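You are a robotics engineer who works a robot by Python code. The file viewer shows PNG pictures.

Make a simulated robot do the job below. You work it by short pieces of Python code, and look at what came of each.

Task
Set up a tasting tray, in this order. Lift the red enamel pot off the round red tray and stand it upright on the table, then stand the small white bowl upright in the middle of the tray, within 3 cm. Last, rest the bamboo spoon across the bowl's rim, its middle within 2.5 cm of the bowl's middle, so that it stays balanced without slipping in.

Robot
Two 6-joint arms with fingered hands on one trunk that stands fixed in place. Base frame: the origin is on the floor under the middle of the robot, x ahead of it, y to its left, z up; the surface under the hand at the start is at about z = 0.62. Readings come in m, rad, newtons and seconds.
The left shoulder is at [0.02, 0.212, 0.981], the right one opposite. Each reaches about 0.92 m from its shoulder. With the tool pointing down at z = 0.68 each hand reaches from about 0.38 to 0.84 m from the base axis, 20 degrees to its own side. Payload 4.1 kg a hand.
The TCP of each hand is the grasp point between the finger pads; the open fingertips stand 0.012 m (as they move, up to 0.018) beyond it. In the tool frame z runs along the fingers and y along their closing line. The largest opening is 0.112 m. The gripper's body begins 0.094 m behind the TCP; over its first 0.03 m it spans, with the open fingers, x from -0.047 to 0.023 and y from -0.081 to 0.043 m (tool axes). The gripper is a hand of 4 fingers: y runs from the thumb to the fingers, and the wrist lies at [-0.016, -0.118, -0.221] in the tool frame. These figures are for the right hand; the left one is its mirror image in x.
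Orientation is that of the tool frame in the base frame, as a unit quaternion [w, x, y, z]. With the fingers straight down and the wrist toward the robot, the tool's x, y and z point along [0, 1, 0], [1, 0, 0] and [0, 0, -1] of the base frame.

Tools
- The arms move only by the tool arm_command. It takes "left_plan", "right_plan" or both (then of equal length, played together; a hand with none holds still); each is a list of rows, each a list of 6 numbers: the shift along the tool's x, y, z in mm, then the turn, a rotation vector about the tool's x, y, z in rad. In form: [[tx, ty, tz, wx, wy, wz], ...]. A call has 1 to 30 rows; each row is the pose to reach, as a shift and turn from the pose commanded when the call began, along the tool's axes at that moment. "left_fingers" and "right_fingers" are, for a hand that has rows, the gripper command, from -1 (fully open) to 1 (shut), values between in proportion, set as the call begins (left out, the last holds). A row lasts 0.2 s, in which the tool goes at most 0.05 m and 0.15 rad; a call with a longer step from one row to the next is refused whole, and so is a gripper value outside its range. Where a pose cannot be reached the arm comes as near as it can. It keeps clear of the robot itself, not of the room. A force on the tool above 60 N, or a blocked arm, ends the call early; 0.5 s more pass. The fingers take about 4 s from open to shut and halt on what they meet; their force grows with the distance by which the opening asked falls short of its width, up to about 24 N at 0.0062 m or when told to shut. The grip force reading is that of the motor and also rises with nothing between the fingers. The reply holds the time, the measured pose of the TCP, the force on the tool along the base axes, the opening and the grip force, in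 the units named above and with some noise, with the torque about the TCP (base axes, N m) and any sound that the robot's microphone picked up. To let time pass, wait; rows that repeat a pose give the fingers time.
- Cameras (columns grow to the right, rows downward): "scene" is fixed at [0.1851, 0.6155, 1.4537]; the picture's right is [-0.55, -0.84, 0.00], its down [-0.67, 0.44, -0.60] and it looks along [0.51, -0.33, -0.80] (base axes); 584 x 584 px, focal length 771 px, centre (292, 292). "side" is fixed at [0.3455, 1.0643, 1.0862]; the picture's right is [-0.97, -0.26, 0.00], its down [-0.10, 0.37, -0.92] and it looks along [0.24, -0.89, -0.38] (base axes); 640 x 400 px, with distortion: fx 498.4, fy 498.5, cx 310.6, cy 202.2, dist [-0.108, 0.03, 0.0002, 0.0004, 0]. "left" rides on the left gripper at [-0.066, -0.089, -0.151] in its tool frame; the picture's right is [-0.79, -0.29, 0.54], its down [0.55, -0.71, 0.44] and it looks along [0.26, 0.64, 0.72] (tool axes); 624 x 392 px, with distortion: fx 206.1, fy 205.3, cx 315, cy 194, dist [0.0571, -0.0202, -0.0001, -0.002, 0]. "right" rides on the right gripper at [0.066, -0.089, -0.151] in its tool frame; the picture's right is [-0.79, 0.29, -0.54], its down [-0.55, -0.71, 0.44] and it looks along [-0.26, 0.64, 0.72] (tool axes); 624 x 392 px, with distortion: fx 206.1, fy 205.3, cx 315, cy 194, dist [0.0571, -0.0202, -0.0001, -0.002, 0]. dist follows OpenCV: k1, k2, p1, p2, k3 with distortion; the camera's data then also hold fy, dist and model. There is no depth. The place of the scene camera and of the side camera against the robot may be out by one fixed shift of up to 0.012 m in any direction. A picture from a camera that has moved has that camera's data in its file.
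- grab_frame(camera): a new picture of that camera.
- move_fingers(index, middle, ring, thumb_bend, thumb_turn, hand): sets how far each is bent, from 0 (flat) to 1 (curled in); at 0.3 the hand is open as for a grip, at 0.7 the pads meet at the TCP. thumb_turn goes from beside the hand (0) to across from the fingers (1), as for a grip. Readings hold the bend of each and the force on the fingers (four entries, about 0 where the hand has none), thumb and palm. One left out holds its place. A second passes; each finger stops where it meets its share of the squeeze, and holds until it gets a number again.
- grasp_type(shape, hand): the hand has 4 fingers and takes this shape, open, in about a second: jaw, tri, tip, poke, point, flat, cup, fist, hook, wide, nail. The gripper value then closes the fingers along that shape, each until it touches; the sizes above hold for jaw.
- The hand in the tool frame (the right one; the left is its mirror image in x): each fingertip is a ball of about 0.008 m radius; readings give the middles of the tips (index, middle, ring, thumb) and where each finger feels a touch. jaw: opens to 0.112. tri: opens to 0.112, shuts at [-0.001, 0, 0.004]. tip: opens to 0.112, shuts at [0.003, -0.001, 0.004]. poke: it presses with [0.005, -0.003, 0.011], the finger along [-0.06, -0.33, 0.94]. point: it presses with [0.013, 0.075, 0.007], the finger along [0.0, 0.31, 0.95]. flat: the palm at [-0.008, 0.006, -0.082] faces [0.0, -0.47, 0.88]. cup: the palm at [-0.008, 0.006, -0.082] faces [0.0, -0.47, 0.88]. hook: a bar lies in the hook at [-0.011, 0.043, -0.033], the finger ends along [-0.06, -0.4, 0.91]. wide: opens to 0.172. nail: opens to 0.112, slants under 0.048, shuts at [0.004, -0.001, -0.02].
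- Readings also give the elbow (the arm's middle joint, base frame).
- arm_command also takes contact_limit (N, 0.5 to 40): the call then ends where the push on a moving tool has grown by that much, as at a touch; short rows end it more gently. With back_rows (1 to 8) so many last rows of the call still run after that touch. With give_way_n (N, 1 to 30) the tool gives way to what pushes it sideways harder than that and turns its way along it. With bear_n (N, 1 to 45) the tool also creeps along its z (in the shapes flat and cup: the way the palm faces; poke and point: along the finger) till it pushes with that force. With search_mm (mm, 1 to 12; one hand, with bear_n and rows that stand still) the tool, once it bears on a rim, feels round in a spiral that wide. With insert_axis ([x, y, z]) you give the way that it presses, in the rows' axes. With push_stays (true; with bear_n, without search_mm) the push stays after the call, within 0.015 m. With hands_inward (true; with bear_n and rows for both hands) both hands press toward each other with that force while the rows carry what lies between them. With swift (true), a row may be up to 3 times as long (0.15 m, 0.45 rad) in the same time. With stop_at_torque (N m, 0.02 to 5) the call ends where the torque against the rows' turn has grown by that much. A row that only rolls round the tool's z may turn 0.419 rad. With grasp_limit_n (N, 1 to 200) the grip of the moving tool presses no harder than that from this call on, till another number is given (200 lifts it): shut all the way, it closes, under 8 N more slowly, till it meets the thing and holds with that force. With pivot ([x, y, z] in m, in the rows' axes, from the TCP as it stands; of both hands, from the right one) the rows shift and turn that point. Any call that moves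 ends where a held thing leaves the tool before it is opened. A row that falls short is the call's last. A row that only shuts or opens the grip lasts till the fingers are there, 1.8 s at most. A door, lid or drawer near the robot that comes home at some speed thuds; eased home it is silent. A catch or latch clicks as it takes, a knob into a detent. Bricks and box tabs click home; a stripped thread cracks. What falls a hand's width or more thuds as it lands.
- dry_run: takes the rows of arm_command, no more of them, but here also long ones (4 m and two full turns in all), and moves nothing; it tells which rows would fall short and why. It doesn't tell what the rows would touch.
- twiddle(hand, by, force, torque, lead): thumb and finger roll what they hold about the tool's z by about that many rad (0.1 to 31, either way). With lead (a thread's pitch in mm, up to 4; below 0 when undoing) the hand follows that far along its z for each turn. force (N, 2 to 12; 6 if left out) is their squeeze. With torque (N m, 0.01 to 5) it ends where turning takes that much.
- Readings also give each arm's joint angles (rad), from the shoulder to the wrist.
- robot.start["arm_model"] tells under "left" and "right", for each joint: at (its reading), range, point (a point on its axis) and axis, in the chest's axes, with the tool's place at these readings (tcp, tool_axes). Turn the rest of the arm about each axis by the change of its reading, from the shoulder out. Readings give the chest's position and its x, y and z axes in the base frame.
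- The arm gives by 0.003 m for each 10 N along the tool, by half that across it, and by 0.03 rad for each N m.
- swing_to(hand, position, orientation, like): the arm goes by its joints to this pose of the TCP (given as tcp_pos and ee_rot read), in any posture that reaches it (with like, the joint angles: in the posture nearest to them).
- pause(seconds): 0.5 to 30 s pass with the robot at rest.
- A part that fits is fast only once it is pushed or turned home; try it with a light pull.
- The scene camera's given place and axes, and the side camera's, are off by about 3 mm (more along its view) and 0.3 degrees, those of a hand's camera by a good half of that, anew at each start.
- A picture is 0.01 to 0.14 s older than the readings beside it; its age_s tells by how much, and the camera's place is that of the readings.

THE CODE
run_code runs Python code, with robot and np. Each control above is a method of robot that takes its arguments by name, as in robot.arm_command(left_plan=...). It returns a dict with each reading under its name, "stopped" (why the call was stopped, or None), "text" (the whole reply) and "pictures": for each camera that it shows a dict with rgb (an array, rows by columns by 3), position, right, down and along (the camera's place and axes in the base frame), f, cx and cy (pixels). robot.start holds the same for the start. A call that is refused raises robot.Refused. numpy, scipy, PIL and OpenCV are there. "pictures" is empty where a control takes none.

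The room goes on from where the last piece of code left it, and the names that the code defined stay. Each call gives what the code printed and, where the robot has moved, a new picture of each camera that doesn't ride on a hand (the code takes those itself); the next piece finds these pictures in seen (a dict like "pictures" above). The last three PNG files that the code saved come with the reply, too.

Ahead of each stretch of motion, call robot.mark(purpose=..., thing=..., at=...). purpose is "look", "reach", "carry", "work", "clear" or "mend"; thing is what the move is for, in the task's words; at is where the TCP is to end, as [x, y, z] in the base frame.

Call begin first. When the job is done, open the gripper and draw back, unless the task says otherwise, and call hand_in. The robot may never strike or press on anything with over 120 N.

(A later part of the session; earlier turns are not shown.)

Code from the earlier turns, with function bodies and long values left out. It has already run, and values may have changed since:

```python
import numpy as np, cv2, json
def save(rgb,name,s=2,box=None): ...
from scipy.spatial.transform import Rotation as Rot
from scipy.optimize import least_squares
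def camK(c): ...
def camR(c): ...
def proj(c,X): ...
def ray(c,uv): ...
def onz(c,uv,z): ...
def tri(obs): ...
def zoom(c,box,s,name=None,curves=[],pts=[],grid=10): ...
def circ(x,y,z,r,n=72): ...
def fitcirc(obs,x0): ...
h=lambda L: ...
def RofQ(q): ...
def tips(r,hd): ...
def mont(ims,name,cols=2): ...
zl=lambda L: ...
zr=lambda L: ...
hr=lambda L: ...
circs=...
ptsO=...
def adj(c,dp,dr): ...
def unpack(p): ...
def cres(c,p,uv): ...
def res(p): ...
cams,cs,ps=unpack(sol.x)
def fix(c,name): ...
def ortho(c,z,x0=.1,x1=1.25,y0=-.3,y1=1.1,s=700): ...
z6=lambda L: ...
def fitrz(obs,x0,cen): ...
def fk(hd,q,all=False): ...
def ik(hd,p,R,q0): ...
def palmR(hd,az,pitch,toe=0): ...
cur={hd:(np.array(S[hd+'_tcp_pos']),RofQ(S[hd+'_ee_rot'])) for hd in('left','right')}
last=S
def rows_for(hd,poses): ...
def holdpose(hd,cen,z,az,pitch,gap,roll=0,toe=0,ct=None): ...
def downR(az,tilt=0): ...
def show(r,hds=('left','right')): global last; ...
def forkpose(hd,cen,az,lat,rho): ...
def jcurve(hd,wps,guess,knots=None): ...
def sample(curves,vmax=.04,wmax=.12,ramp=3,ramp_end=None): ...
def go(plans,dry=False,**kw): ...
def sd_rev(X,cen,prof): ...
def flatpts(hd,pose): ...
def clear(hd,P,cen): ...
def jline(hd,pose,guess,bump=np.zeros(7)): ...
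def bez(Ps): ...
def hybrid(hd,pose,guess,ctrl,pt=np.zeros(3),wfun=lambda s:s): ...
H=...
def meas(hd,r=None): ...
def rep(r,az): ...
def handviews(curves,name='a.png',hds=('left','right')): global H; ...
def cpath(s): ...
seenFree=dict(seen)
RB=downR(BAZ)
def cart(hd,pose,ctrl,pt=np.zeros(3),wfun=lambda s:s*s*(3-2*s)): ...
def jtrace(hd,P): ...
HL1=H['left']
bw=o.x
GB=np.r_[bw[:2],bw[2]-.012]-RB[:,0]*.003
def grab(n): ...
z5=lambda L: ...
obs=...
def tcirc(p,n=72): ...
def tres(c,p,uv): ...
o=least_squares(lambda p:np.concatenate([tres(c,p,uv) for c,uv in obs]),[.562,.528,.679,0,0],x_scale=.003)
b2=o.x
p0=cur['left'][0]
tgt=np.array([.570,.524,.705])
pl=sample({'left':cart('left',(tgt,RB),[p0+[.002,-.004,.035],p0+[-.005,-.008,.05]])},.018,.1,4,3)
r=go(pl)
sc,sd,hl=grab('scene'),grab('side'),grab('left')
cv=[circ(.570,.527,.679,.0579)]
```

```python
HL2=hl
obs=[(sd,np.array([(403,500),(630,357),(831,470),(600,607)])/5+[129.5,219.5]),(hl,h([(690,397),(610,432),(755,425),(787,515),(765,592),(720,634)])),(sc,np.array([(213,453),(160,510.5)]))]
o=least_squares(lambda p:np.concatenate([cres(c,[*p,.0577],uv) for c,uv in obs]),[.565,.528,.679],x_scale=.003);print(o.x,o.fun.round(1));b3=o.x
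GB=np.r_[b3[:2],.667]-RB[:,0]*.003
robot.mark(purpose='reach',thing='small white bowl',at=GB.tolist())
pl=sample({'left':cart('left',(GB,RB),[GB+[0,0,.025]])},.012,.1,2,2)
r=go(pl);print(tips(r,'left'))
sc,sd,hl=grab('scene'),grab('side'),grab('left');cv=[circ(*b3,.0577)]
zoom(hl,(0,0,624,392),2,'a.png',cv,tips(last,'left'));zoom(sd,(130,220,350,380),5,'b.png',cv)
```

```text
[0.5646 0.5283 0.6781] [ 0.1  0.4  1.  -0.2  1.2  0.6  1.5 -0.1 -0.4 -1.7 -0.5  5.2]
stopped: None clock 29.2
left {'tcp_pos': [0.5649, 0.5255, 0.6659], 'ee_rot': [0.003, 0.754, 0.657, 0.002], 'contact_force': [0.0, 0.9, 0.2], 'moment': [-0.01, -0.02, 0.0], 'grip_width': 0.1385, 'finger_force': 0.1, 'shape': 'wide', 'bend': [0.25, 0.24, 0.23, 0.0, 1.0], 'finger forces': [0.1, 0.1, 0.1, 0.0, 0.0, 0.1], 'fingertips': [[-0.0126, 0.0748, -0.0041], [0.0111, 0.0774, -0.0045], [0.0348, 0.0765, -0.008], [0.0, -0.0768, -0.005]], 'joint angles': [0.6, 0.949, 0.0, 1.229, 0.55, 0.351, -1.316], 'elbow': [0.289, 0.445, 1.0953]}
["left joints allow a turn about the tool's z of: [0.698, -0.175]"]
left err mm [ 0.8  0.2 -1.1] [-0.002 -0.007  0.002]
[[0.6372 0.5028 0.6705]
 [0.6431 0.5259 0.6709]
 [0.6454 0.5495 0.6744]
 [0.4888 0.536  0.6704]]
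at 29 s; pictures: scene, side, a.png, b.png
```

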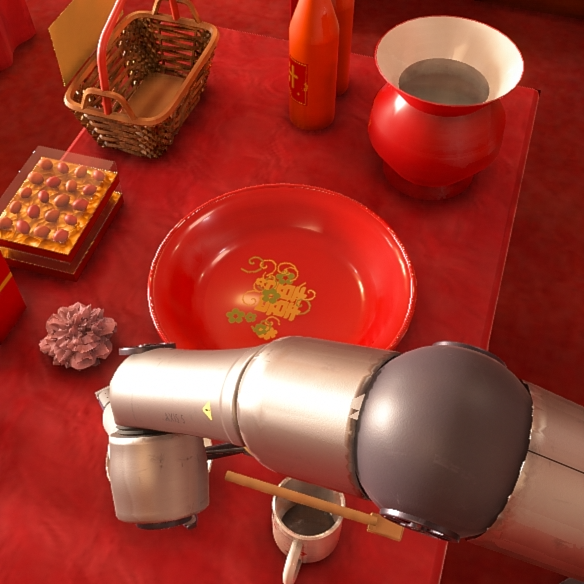

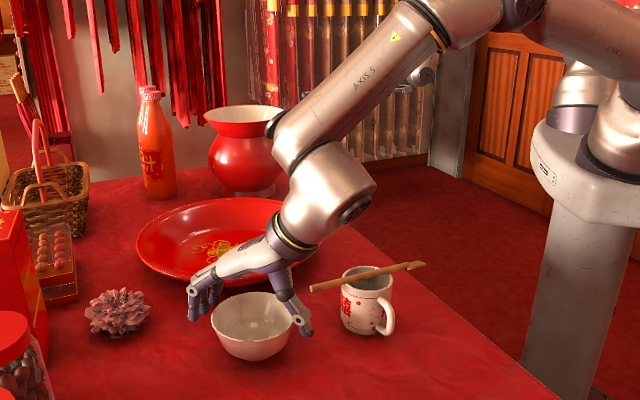

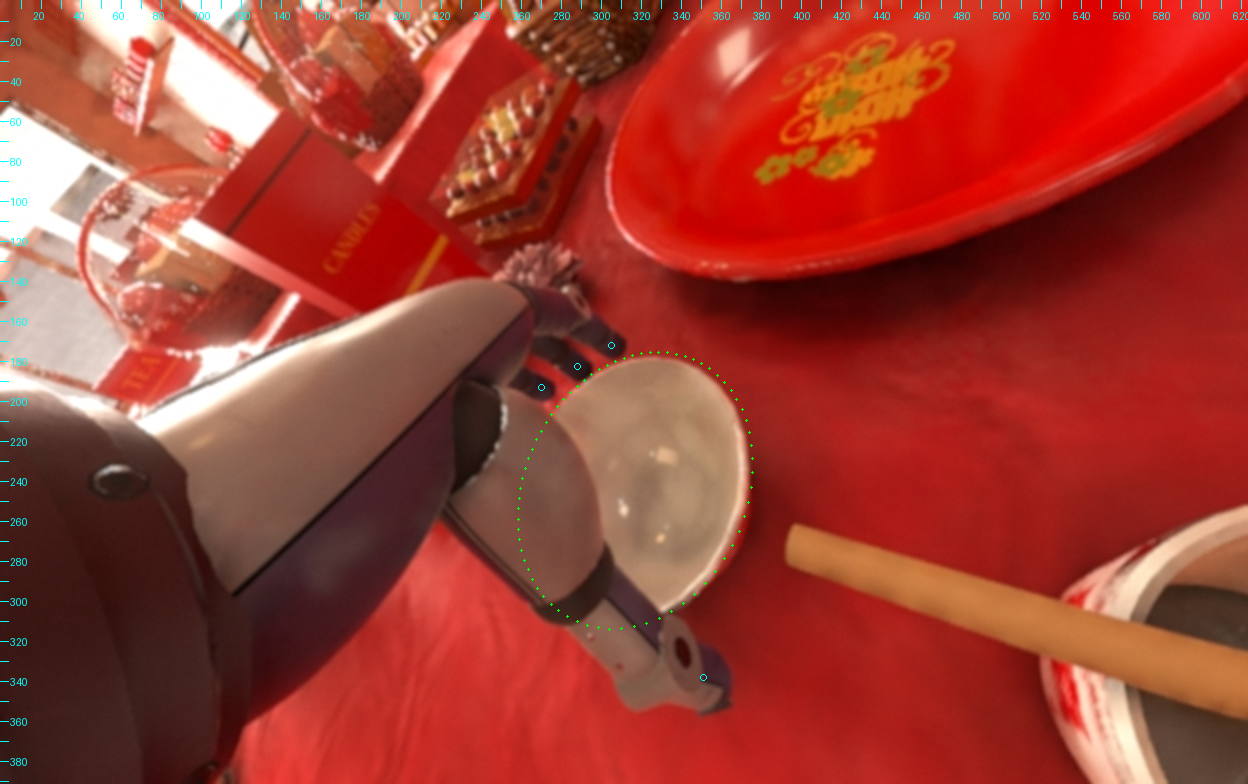

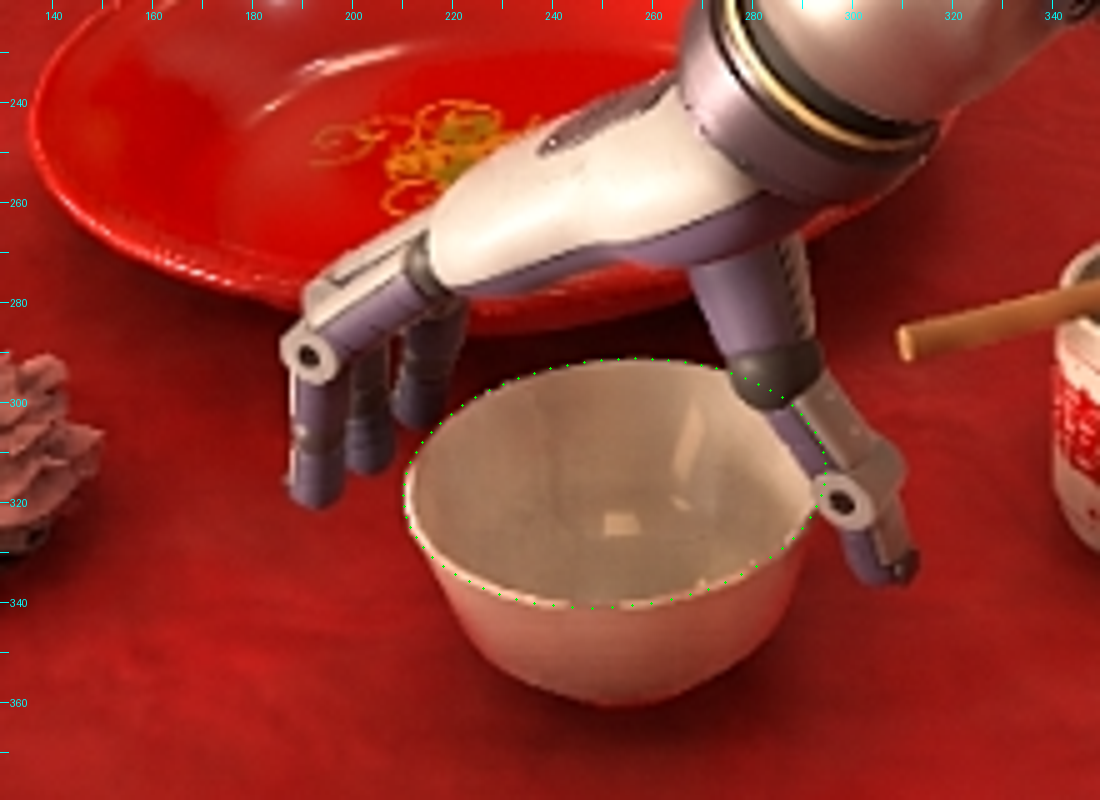

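```python
HL3=hl
r=robot.arm_command(left_plan=[[0]*6],left_fingers=1,grasp_limit_n=10);show(r,('left',));print(tips(r,'left'))
sc,sd,hl=grab('scene'),grab('side'),grab('left')
zoom(hl,(0,0,624,392),2,'a.png',cv,tips(last,'left'));zoom(sd,(130,220,350,380),5,'b.png',cv)
```

```text
stopped: None clock 31.5
left {'tcp_pos': [0.5643, 0.5248, 0.665], 'ee_rot': [0.002, 0.754, 0.657, 0.002], 'contact_force': [-0.6, 1.0, 2.5], 'mean force': [-0.32, -0.3, 0.5], 'moment': [0.02, 0.0, 0.02], 'grip_width': 0.1017, 'finger_force': 9.7, 'shape': 'wide', 'bend': [0.31, 0.36, 0.37, 0.35, 0.97], 'finger forces': [5.2, 4.0, 0.5, 0.0, 10.6, 0.1], 'fingertips': [[-0.0117, 0.0624, 0.0044], [0.0116, 0.0559, 0.0042], [0.0327, 0.054, -0.0007], [-0.0002, -0.0652, 0.001]], 'touch': [[-0.0088, 0.0515, -0.0117], [0.0105, 0.0526, -0.0057], [0.0324, 0.0496, -0.0114], [0.0011, -0.0559, -0.0119]], 'joint angles': [0.599, 0.946, 0.0, 1.234, 0.546, 0.349, -1.312], 'elbow': [0.2869, 0.446, 1.0942]}
["left joints allow a turn about the tool's z of: [0.698, -0.175]"]
[[0.6245 0.5047 0.6609]
 [0.6213 0.5286 0.6611]
 [0.6223 0.5498 0.666 ]
 [0.4997 0.5335 0.6636]]
at 31 s; pictures: scene, side, a.png, b.png
```

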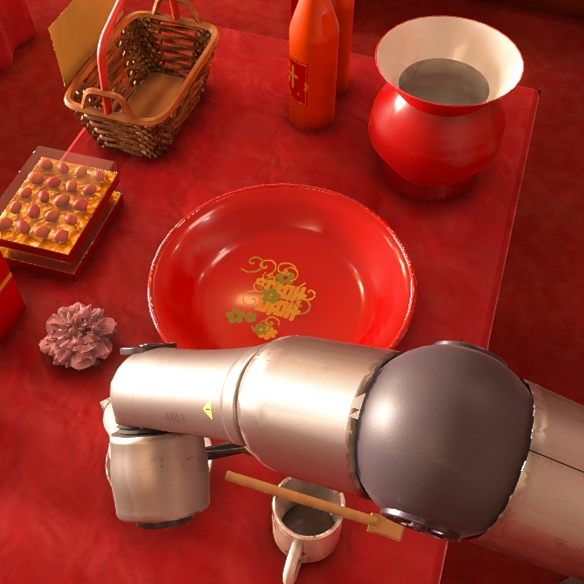

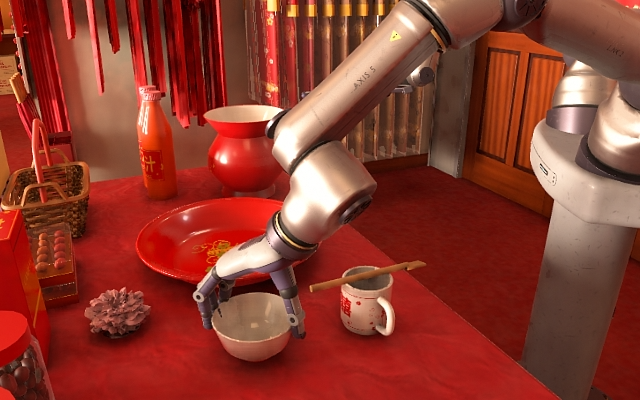

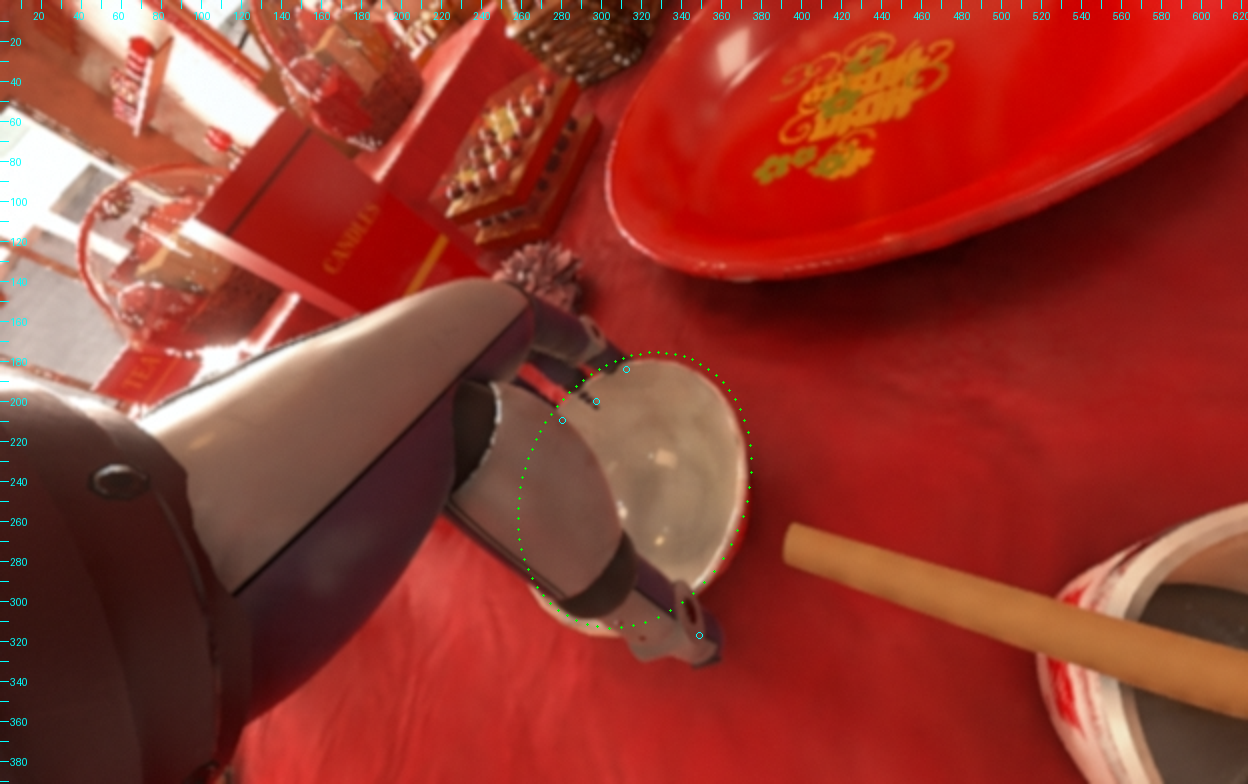

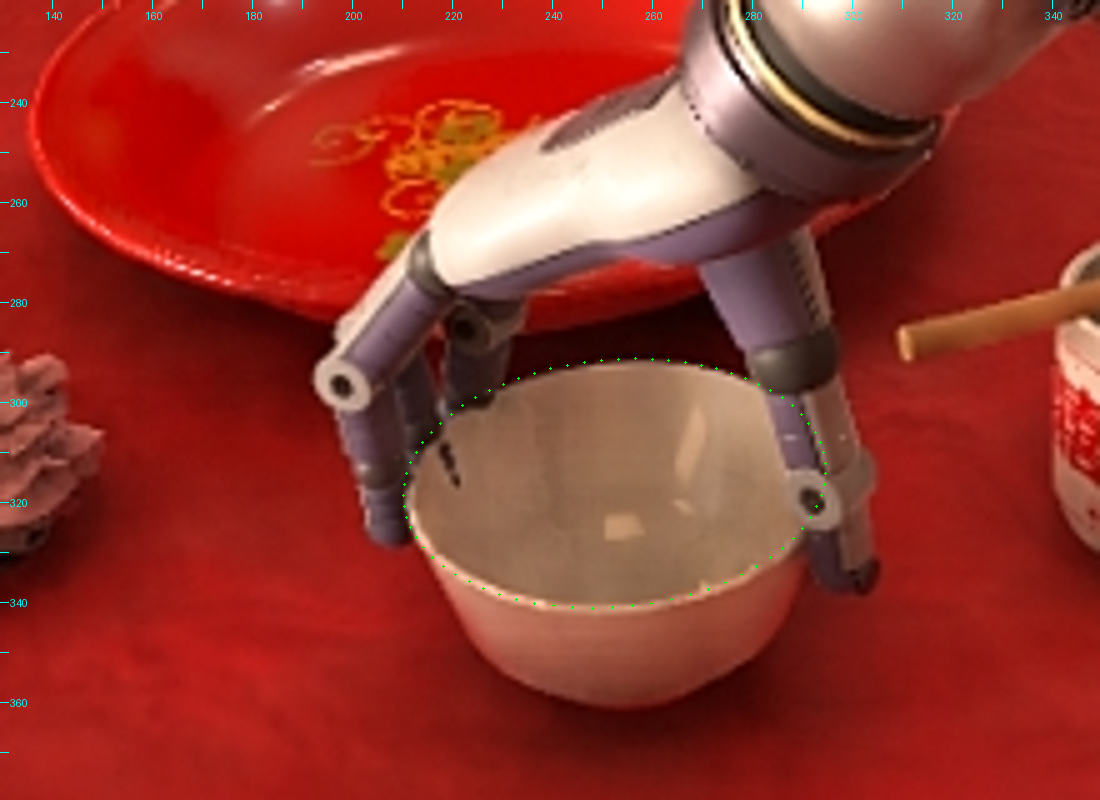

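```python
cur['left']=meas('left');p0,R0_=cur['left']
bT=R0_.T@(np.array([.5641,.529,.678])-p0);print(bT)
TC=cs['tray'][:2];RT=downR(-30)
PB=np.r_[TC,.678+.004]-RT@bT
pre=PB+[0,0,.014]
pl=sample({'left':cart('left',(pre,RT),[p0+[.003,0,.10],p0+[.02,-.01,.135],pre+[-.02,.04,.075],pre+[0,0,.055]])},.026,.08,4,4)
jtrace('left',pl['left'])
for p,R in pl['left']:
    c=p+R@bT;print(round(np.linalg.norm(c[:2]-TC),3),round(c[2]-.059,3),end=' | ')
r=go(pl,dry=True)
if 'every row is in reach' in r['text']:
    robot.mark(purpose='carry',thing='small white bowl',at=PB.tolist())
    r=go(pl);cur['left']=meas('left');c=cur['left'][0]+cur['left'][1]@bT;print(c)
    sc,sd,hl=grab('scene'),grab('side'),grab('left');cv=[circ(*c,.0577),circ(*cs['tray'])]
    zoom(hl,(0,0,624,392),2,'a.png',cv,tips(last,'left'));zoom(sd,(120,150,340,310),5,'b.png',cv)
```

```text
[ 0.0041 -0.0007 -0.013 ]
[0.565 0.525 0.671] [ 0.6   0.94  1.24  0.54  0.35 -1.31] 0.0
[0.565 0.525 0.684] [ 0.59  0.91  1.25  0.52  0.36 -1.27] 0.0
[0.567 0.523 0.703] [ 0.57  0.87  1.27  0.47  0.37 -1.22] 0.0
[0.572 0.517 0.727] [ 0.55  0.83  1.28  0.42  0.39 -1.16] 0.0
[0.581 0.503 0.747] [ 0.51  0.81  1.29  0.37  0.42 -1.1 ] 0.0
[0.593 0.484 0.758] [ 0.46  0.8   1.29  0.33  0.43 -1.06] 0.0
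[0.606 0.463 0.764] [ 0.42  0.81  1.28  0.3   0.43 -1.02] 0.0
[0.618 0.44  0.765] [ 0.38  0.83  1.28  0.27  0.43 -0.99] 0.0
[0.63  0.418 0.764] [ 0.34  0.85  1.26  0.25  0.43 -0.97] 0.0
[0.642 0.395 0.762] [ 0.3   0.87  1.24  0.23  0.43 -0.94] 0.0
[0.654 0.373 0.757] [ 0.27  0.9   1.22  0.21  0.43 -0.92] 0.0
[0.665 0.351 0.751] [ 0.23  0.94  1.19  0.2   0.44 -0.91] 0.0
[0.676 0.33  0.744] [ 0.2   0.98  1.15  0.19  0.44 -0.89] 0.0
[0.687 0.309 0.733] [ 0.18  1.03  1.1   0.18  0.45 -0.89] 0.0
[0.696 0.291 0.718] [ 0.16  1.09  1.04  0.18  0.47 -0.9 ] 0.0
[0.701 0.281 0.702] [ 0.16  1.13  1.    0.19  0.47 -0.92] 0.0
[0.702 0.279 0.689] [ 0.16  1.16  0.98  0.2   0.47 -0.94] 0.0
[0.702 0.279 0.683] [ 0.16  1.18  0.97  0.21  0.46 -0.95] 0.0
0.283 0.625 | 0.282 0.638 | 0.28 0.657 | 0.272 0.681 | 0.256 0.701 | 0.233 0.712 | 0.208 0.718 | 0.183 0.719 | 0.157 0.718 | 0.132 0.716 | 0.106 0.711 | 0.082 0.705 | 0.057 0.698 | 0.034 0.687 | 0.013 0.672 | 0.003 0.656 | 0.0 0.643 | 0.0 0.637 | every row is in reach
left fingertips at the last pose, as now bent (base frame): [[0.75, 0.237, 0.679], [0.756, 0.26, 0.679], [0.765, 0.28, 0.683], [0.646, 0.311, 0.683]]
stopped: None clock 35.4
left {'tcp_pos': [0.7041, 0.2783, 0.6839], 'ee_rot': [0.0, 0.866, 0.5, 0.0], 'contact_force': [-0.4, -0.4, -1.3], 'moment': [-0.01, 0.01, 0.03], 'grip_width': 0.102, 'finger_force': 10.0, 'shape': 'wide', 'bend': [0.3, 0.36, 0.37, 0.34, 0.98], 'finger forces': [6.3, 4.0, 0.5, 0.1, 10.2, 0.0], 'fingertips': [[-0.0121, 0.0626, 0.0029], [0.01, 0.0549, 0.004], [0.0327, 0.054, 0.0012], [0.0002, -0.0654, 0.0015]], 'touch': [[-0.009, 0.0508, -0.0112], [0.0098, 0.0522, -0.006], [0.0322, 0.0491, -0.0115], [0.0012, -0.0569, -0.0117]], 'joint angles': [0.162, 1.182, 0.0, 0.956, 0.208, 0.471, -0.946], 'elbow': [0.375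, 0.3039, 1.0628]}
["left joints allow a turn about the tool's z of: [0.349, -0.175]"]
left err mm [ 1.9 -0.5  0.9] [-0.  0.  0.]
[0.7056 0.2822 0.6969]
at 35 s; pictures: scene, side, a.png, b.png
```

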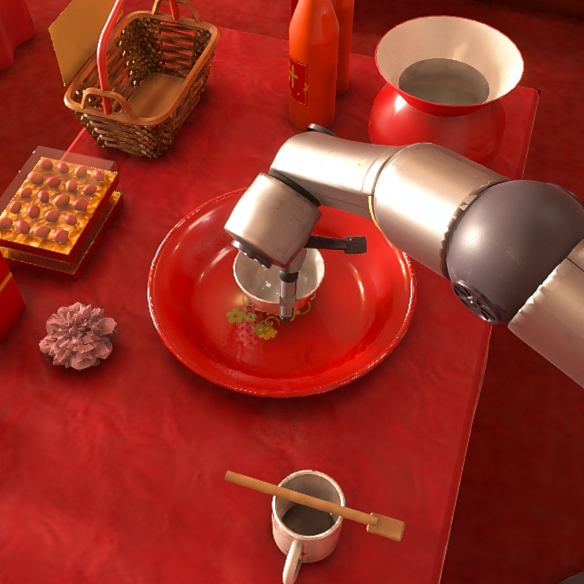

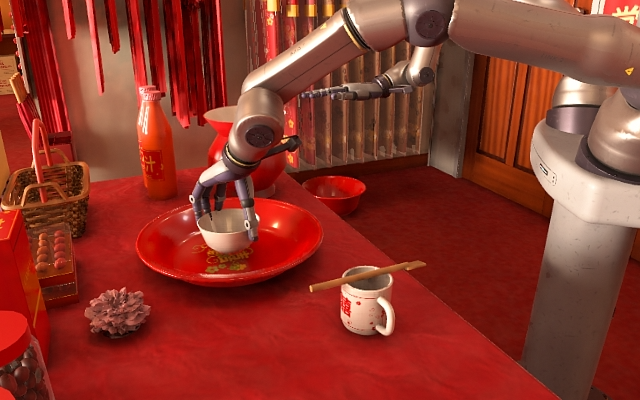

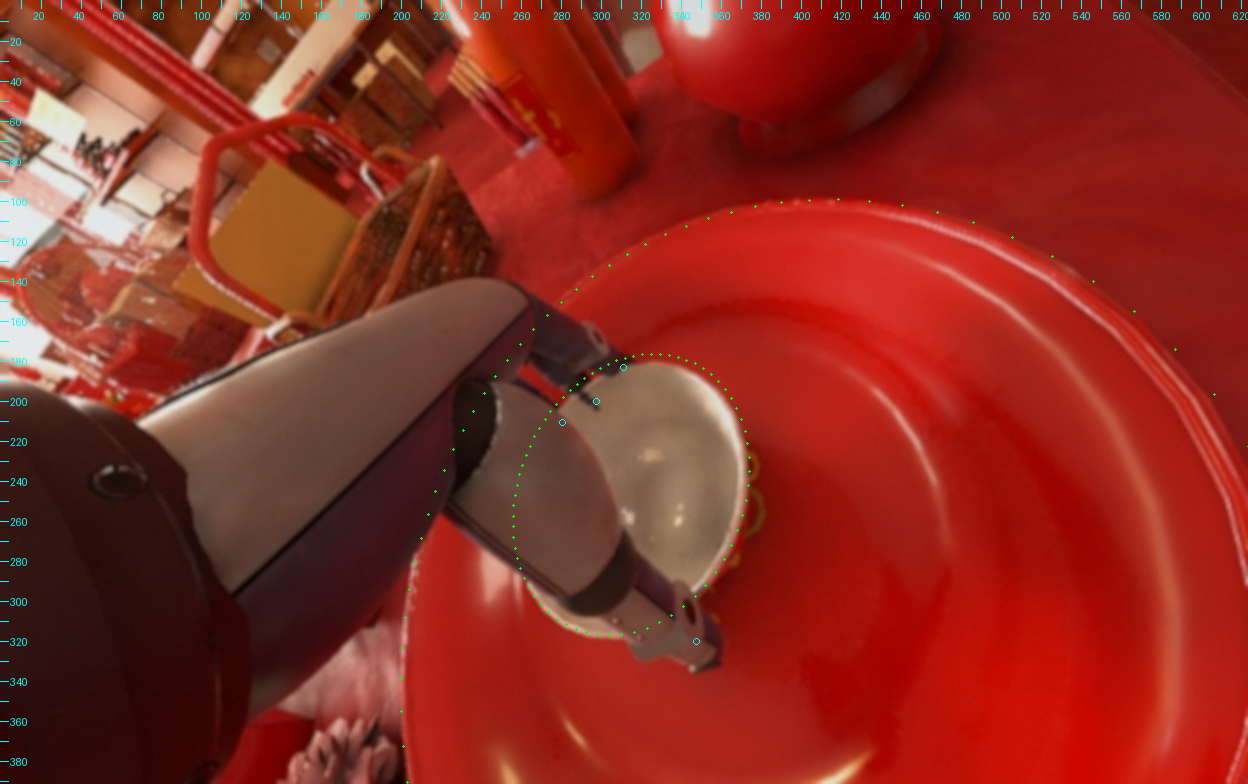

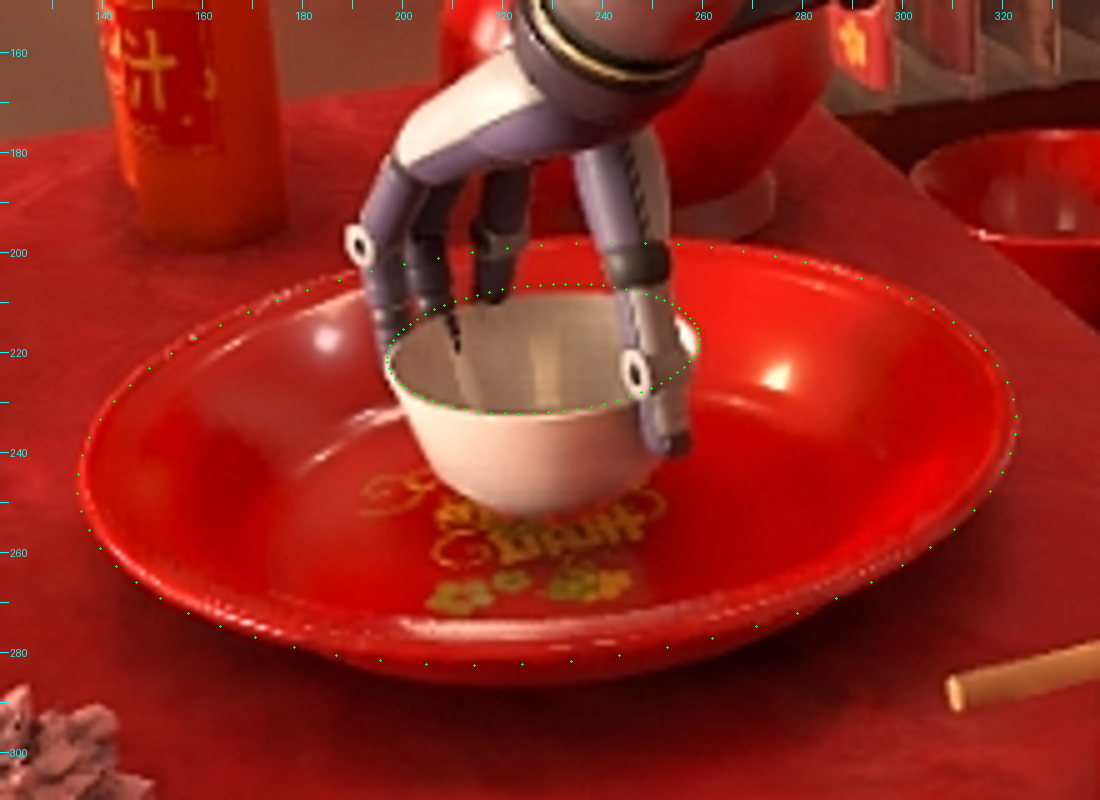

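```python
p0=cur['left'][0]
r=go({'left':[(np.r_[PB[:2]+[.0005,0],p0[2]-d],RT) for d in(.004,.008,.011,.013,.015,.017,.019,.021,.023)]},contact_limit=3)
```

```text
stopped: stopped in row 6 (left hand): the force on the tool changed by as much as was asked; the commanded pose now lies on the row's line, as far along as the tool got clock 37.2
left {'tcp_pos': [0.7017, 0.2787, 0.6704], 'ee_rot': [0.001, 0.866, 0.5, 0.001], 'contact_force': [-1.2, 0.2, 0.0], 'moment': [0.02, -0.02, 0.01], 'grip_width': 0.1021, 'finger_force': 10.6, 'shape': 'wide', 'bend': [0.31, 0.36, 0.37, 0.34, 0.97], 'finger forces': [5.6, 3.9, 0.3, 0.0, 9.8, 0.1], 'fingertips': [[-0.0123, 0.0622, 0.0042], [0.01, 0.0549, 0.004], [0.0327, 0.054, 0.0012], [0.0002, -0.0654, 0.0015]], 'touch': [[-0.0089, 0.0515, -0.0114], [0.0096, 0.0514, -0.006], [0.0325, 0.0495, -0.0109], [0.0002, -0.0579, -0.0116]], 'joint angles': [0.169, 1.199, 0.0, 0.958, 0.227, 0.454, -0.97], 'elbow': [0.3758, 0.3033, 1.0539]}
["left joints allow a turn about the tool's z of: [0.349, -0.175]", "stopped in row 6 (left hand): the force on the tool changed by as much as was asked; the commanded pose now lies on the row's line, as far along as the tool got"]
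left err mm [-1.  -0.1  9.5] [-0.001 -0.003  0.   ]
at 37 s; pictures: scene, side
```

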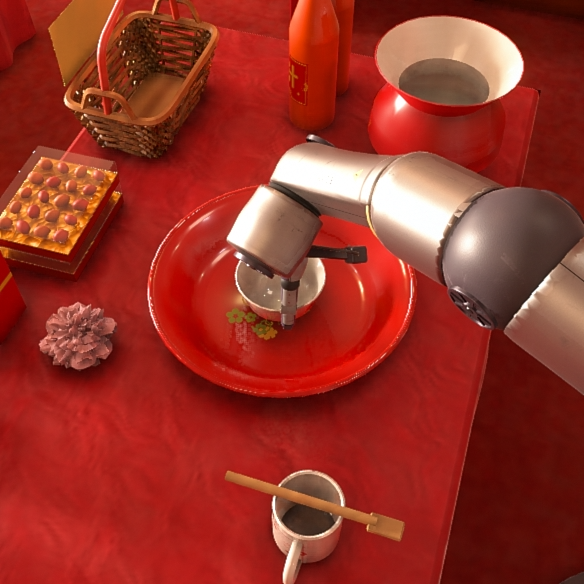

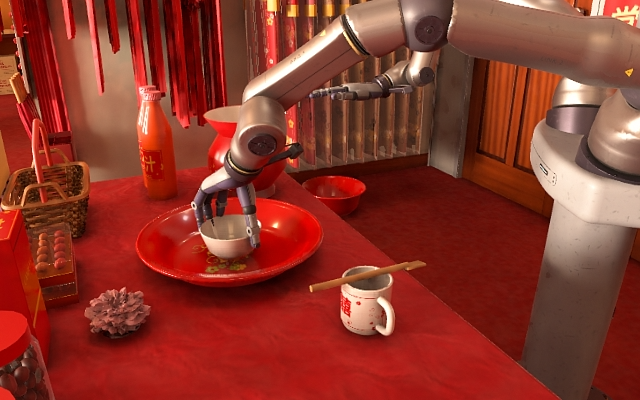

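```python
robot.mark(purpose='clear',thing='small white bowl',at=(cur['left'][0]+[0,0,.05]).tolist())
r=robot.arm_command(left_plan=[[0]*6],left_fingers=-.6);show(r,('left',));cur['left']=meas('left')
sc,sd=grab('scene'),grab('side')
mont([zoom(sc,(215,455,415,555),6),zoom(sd,(295,245,440,305),8)],'a.png',1)
mont([zoom(HL2,(400,260,624,392),5),zoom(HL3,(380,240,624,392),5)],'b.png',1)
```

```text
stopped: None clock 38.8
left {'tcp_pos': [0.7017, 0.2786, 0.6703], 'ee_rot': [0.0, 0.866, 0.5, 0.0], 'contact_force': [1.5, 0.3, 0.6], 'mean force': [-0.05, 0.22, 0.36], 'moment': [0.01, -0.01, 0.0], 'grip_width': 0.1381, 'finger_force': 0.1, 'shape': 'wide', 'bend': [0.24, 0.24, 0.23, 0.0, 1.0], 'finger forces': [0.0, 0.1, 0.1, 0.1, 0.0, 0.0], 'fingertips': [[-0.0135, 0.0753, -0.0042], [0.0104, 0.0771, -0.0037], [0.0341, 0.0755, -0.0066], [-0.0002, -0.0784, -0.0051]], 'joint angles': [0.169, 1.199, 0.0, 0.958, 0.225, 0.454, -0.969], 'elbow': [0.3758, 0.3033, 1.0539]}
["left joints allow a turn about the tool's z of: [0.349, -0.175]"]
at 39 s; pictures: scene, side, a.png, b.png
```

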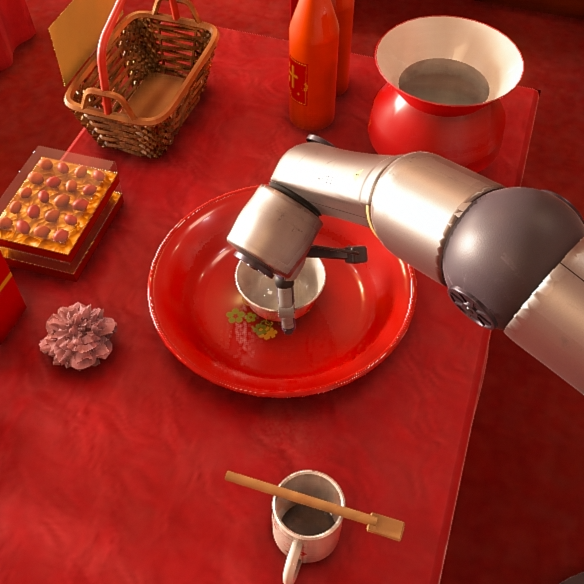

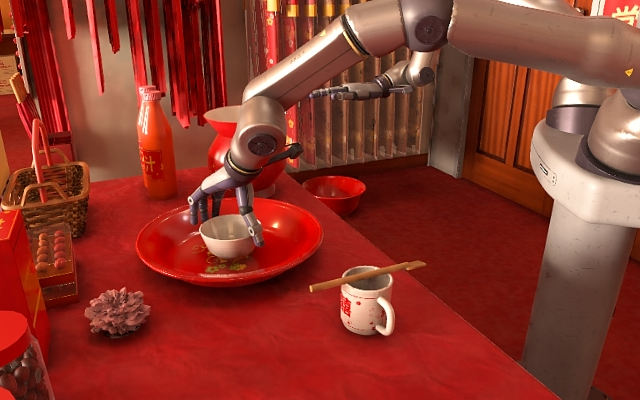

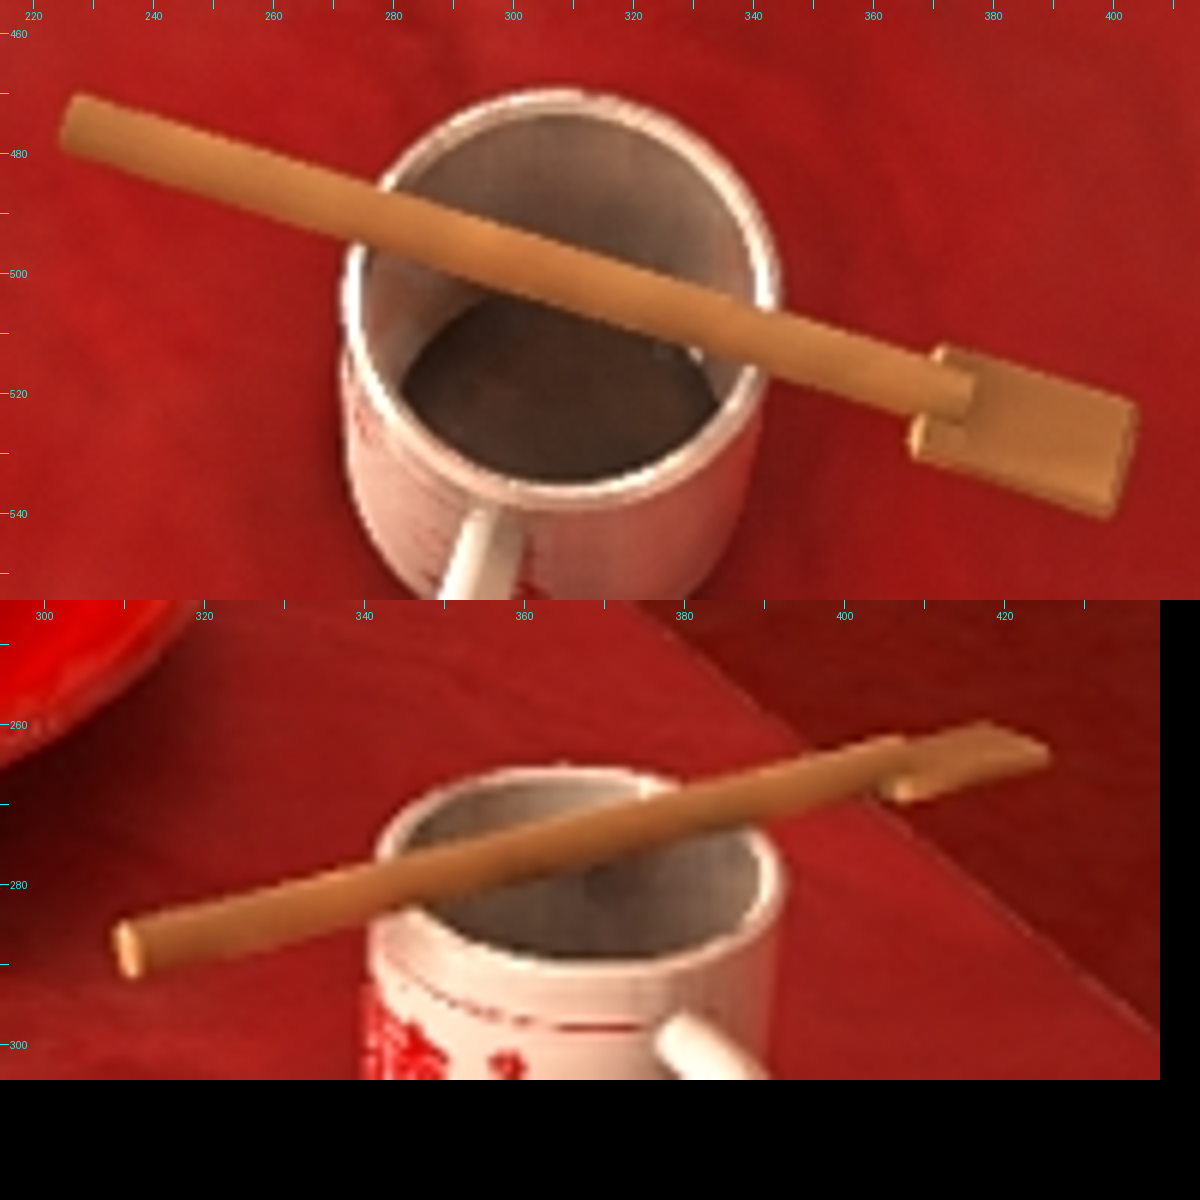

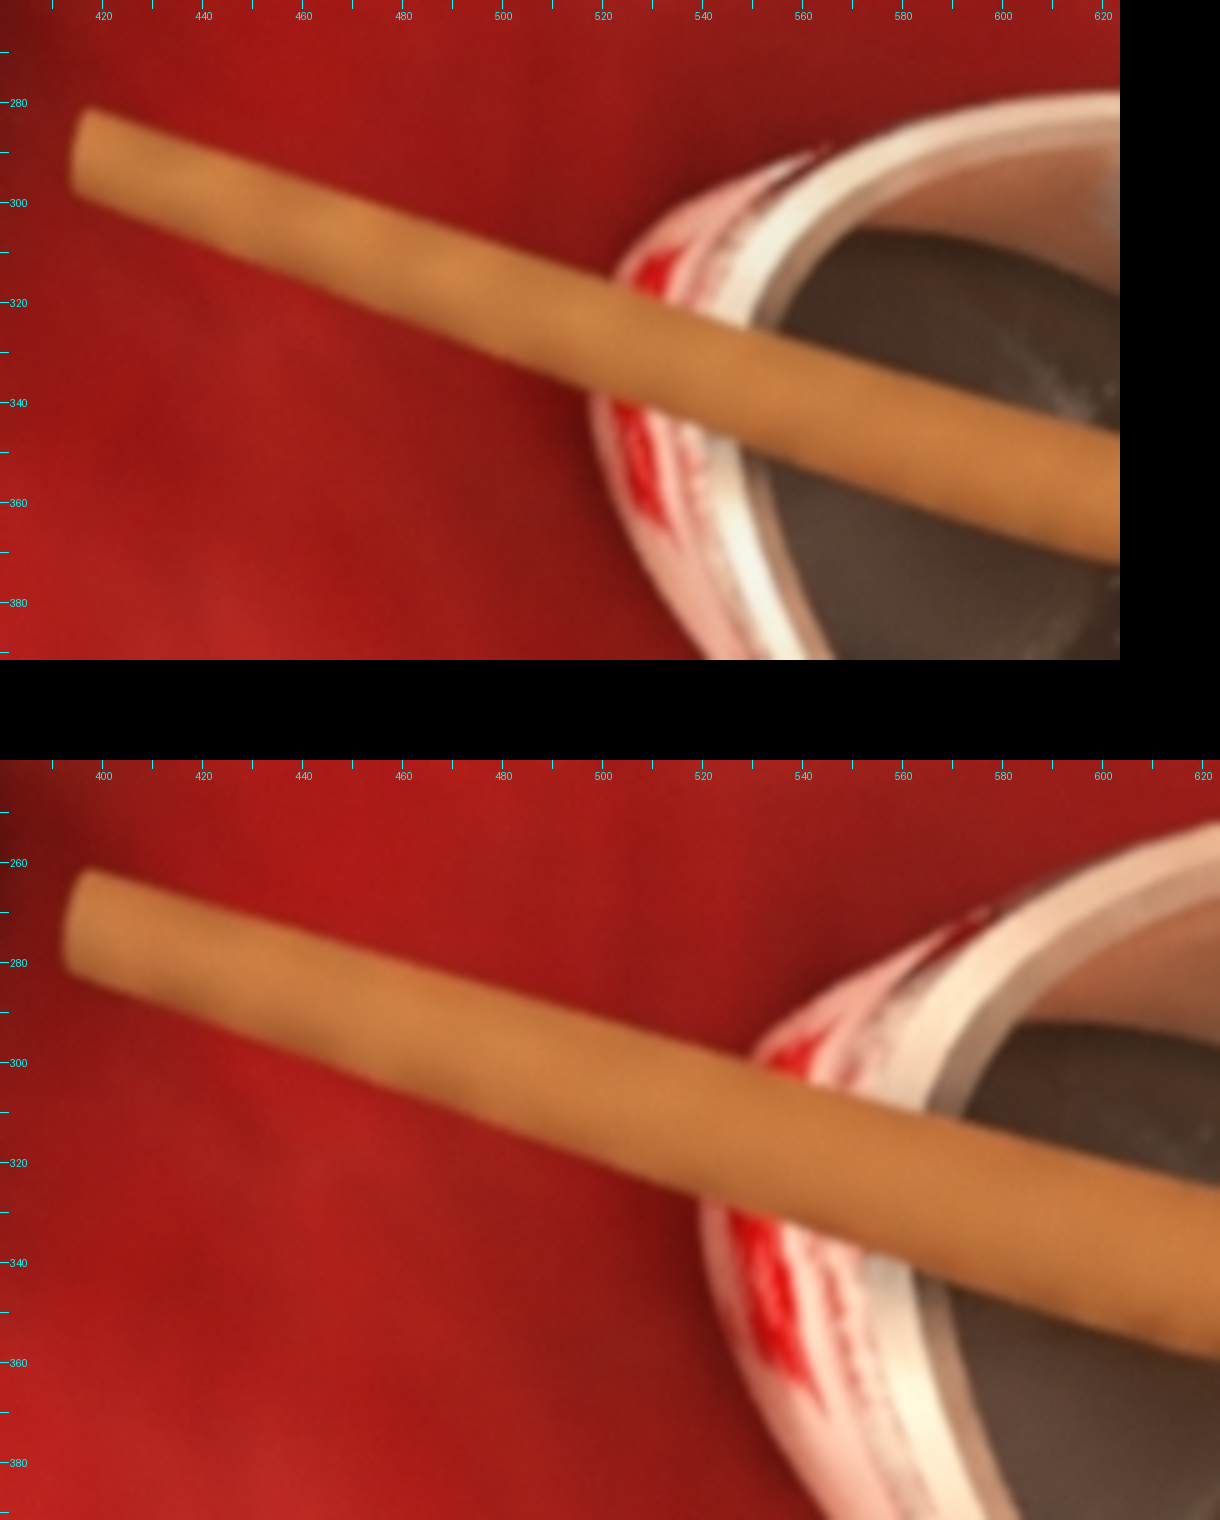

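```python
s6=lambda p:np.array(p)/6+[214.5,454.5];s8=lambda p:(np.array(p)-[0,600])/8+[294.5,244.5]
A=tri([(sc,s6((68,120))),(sd,s8((129,950))),(HL2,np.array((80,148))/5+[399.5,259.5]),(HL3,np.array((78,919-760))/5+[379.5,239.5])]+[(cams[c],uv) for c,uv in ptsO['hend'][:2]]);print(A)
B=tri([(sc,s6((1124,461))),(sd,s8((1019,741))),(cams['L'],zl([(758,823)])[0]),(cams['R'],zr([(108,1456)])[0])]);print(B)
J=tri([(sc,s6((972,396))),(sd,s8((908,758))),(cams['L'],zl([(680,730)])[0]),(cams['R'],zr([(228,1380)])[0])]);print(J)
A,B,J=A[0],B[0],J[0];ds=(A-B);SL=np.linalg.norm(ds);ds/=SL;saz=np.degrees(np.arctan2(ds[1],ds[0]));SM=(A+B)/2
print(SL,saz,SM,'blade start',(onz(sc,s6((925,402)),B[2])[0]-SM)@ds,'w',np.linalg.norm(np.diff(onz(sc,[s6((560,247)),s6((543,305))],SM[2]),axis=0)))
RS=downR(saz-90);print(RS[:,0],ds)
GS=np.r_[SM[:2],SM[2]+.003]-RS[:,0]*.006
p0,R0_=cur['left']
r=go({'left':[(p0+[0,0,d],R0_) for d in(.008,.024,.04)]});cur['left']=meas('left');p0=cur['left'][0]
pre=GS+[0,0,.03]
pl=sample({'left':cart('left',(pre,RS),[p0+[-.04,.02,.05],pre+[.02,-.01,.05]])},.028,.1,3,4)
jtrace('left',pl['left']);r=go(pl,dry=True)
if 'every row is in reach' in r['text']:
    robot.mark(purpose='reach',thing='bamboo spoon',at=GS.tolist())
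    r=go(pl,left_fingers=.68);cur['left']=meas('left');print(tips(r,'left'))
    sc,sd,hl=grab('scene'),grab('side'),grab('left');cv=[circ(*cs['mug']),np.linspace(A,B,30)]
    zoom(hl,(200,120,480,340),4.5,'a.png',cv,tips(last,'left'));zoom(sd,(290,200,450,320),7,'b.png',cv,tips(last,'left'))
```

```text
(array([0.4952, 0.4845, 0.7055]), [array([-0.2, -1.1]), array([-1.1, -0.7]), array([0.1, 4.8]), array([ 1.1, -0.8]), array([0.1, 0.4]), array([0.1, 0.4])])
(array([0.3481, 0.3682, 0.7024]), [array([ 0.2, -0. ]), array([-0.3, -0.1]), array([-0.1,  0.4]), array([ 0.2, -0.1])])
(array([0.3696, 0.3842, 0.7055]), [array([-0.1,  0.6]), array([-1.1, -0.6]), array([-0. ,  0.6]), array([-0.7,  0.2])])
0.18753441972455373 38.31237926915597 [0.4217 0.4263 0.7039] blade start -0.059813201227289274 w 0.01062340435343523
[0.7846 0.6199 0.    ] [0.7845 0.6199 0.0168]
stopped: None clock 39.8
left {'tcp_pos': [0.6999, 0.2787, 0.7105], 'ee_rot': [-0.002, 0.866, 0.5, -0.005], 'contact_force': [0.2, 0.8, 0.0], 'moment': [0.01, -0.02, 0.01], 'grip_width': 0.138, 'finger_force': 0.1, 'shape': 'wide', 'bend': [0.24, 0.24, 0.23, 0.0, 1.0], 'finger forces': [0.0, 0.0, 0.1, 0.1, 0.0, 0.1], 'fingertips': [[-0.0135, 0.0753, -0.0042], [0.0104, 0.0771, -0.0037], [0.0341, 0.0755, -0.0066], [-0.0005, -0.0771, -0.005]], 'joint angles': [0.147, 1.121, 0.0, 1.002, 0.18, 0.492, -0.901], 'elbow': [0.3654, 0.3044, 1.0845]}
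["left joints allow a turn about the tool's z of: [0.349, -0.175]"]
left err mm [-1.8  0.1  0.2] [-0.002  0.011 -0.   ]
[0.694 0.282 0.717] [ 0.15  1.09  1.04  0.19  0.48 -0.91] 0.0
[0.681 0.288 0.726] [ 0.16  1.04  1.11  0.21  0.47 -0.96] 0.0
[0.659 0.3   0.737] [ 0.18  0.97  1.21  0.27  0.46 -1.05] 0.0
[0.636 0.311 0.745] [ 0.21  0.91  1.29  0.32  0.47 -1.15] 0.0
[0.613 0.323 0.751] [ 0.24  0.86  1.36  0.38  0.48 -1.25] 0.0
[0.589 0.335 0.756] [ 0.28  0.81  1.42  0.43  0.49 -1.36] 0.0
[0.565 0.347 0.759] [ 0.31  0.76  1.48  0.47  0.52 -1.46] 0.0
[0.542 0.359 0.762] [ 0.35  0.72  1.53  0.5   0.54 -1.55] 0.0
[0.518 0.371 0.764] [ 0.4   0.68  1.57  0.53  0.57 -1.65] 0.0
[0.494 0.383 0.764] [ 0.44  0.65  1.62  0.55  0.6  -1.74] 0.0
[0.47  0.396 0.762] [ 0.49  0.63  1.65  0.57  0.63 -1.82] 0.0
[0.447 0.408 0.757] [ 0.54  0.61  1.68  0.58  0.66 -1.91] 0.0
[0.43  0.416 0.75 ] [ 0.58  0.61  1.7   0.59  0.68 -1.98] 0.0
[0.42  0.421 0.742] [ 0.61  0.62  1.71  0.6   0.68 -2.02] 0.0
[0.417 0.423 0.737] [ 0.62  0.62  1.71  0.6   0.68 -2.04] 0.0
every row is in reach
left fingertips at the last pose, as now bent (base frame): [[0.455, 0.356, 0.74], [0.475, 0.37, 0.74], [0.493, 0.386, 0.743], [0.371, 0.485, 0.74]]
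stopped: None clock 43.1
left {'tcp_pos': [0.4191, 0.4232, 0.7366], 'ee_rot': [0.003, 0.945, 0.326, 0.004], 'contact_force': [0.4, -0.3, 0.1], 'moment': [0.02, 0.01, -0.01], 'grip_width': 0.0282, 'finger_force': 0.1, 'shape': 'wide', 'bend': [0.6, 0.6, 0.6, 0.6, 1.0], 'finger forces': [0.0, 0.1, 0.0, 0.0, 0.1, 0.1], 'fingertips': [[-0.0079, 0.0215, 0.0047], [0.0108, 0.0219, 0.0041], [0.0301, 0.0233, -0.0005], [-0.0001, -0.0233, 0.0025]], 'joint angles': [0.62, 0.628, 0.0, 1.707, 0.613, 0.677, -2.058], 'elbow': [0.2233, 0.4447, 1.1908]}
["left joints allow a turn about the tool's z of: [2.094, -0.698]"]
left err mm [ 2.1  0.6 -0.3] [-0.003 -0.01  -0.004]
[[0.4262 0.4014 0.732 ]
 [0.4411 0.4126 0.7327]
 [0.4572 0.4234 0.7375]
 [0.4047 0.4415 0.7339]]
at 43 s; pictures: scene, side, a.png, b.png
```

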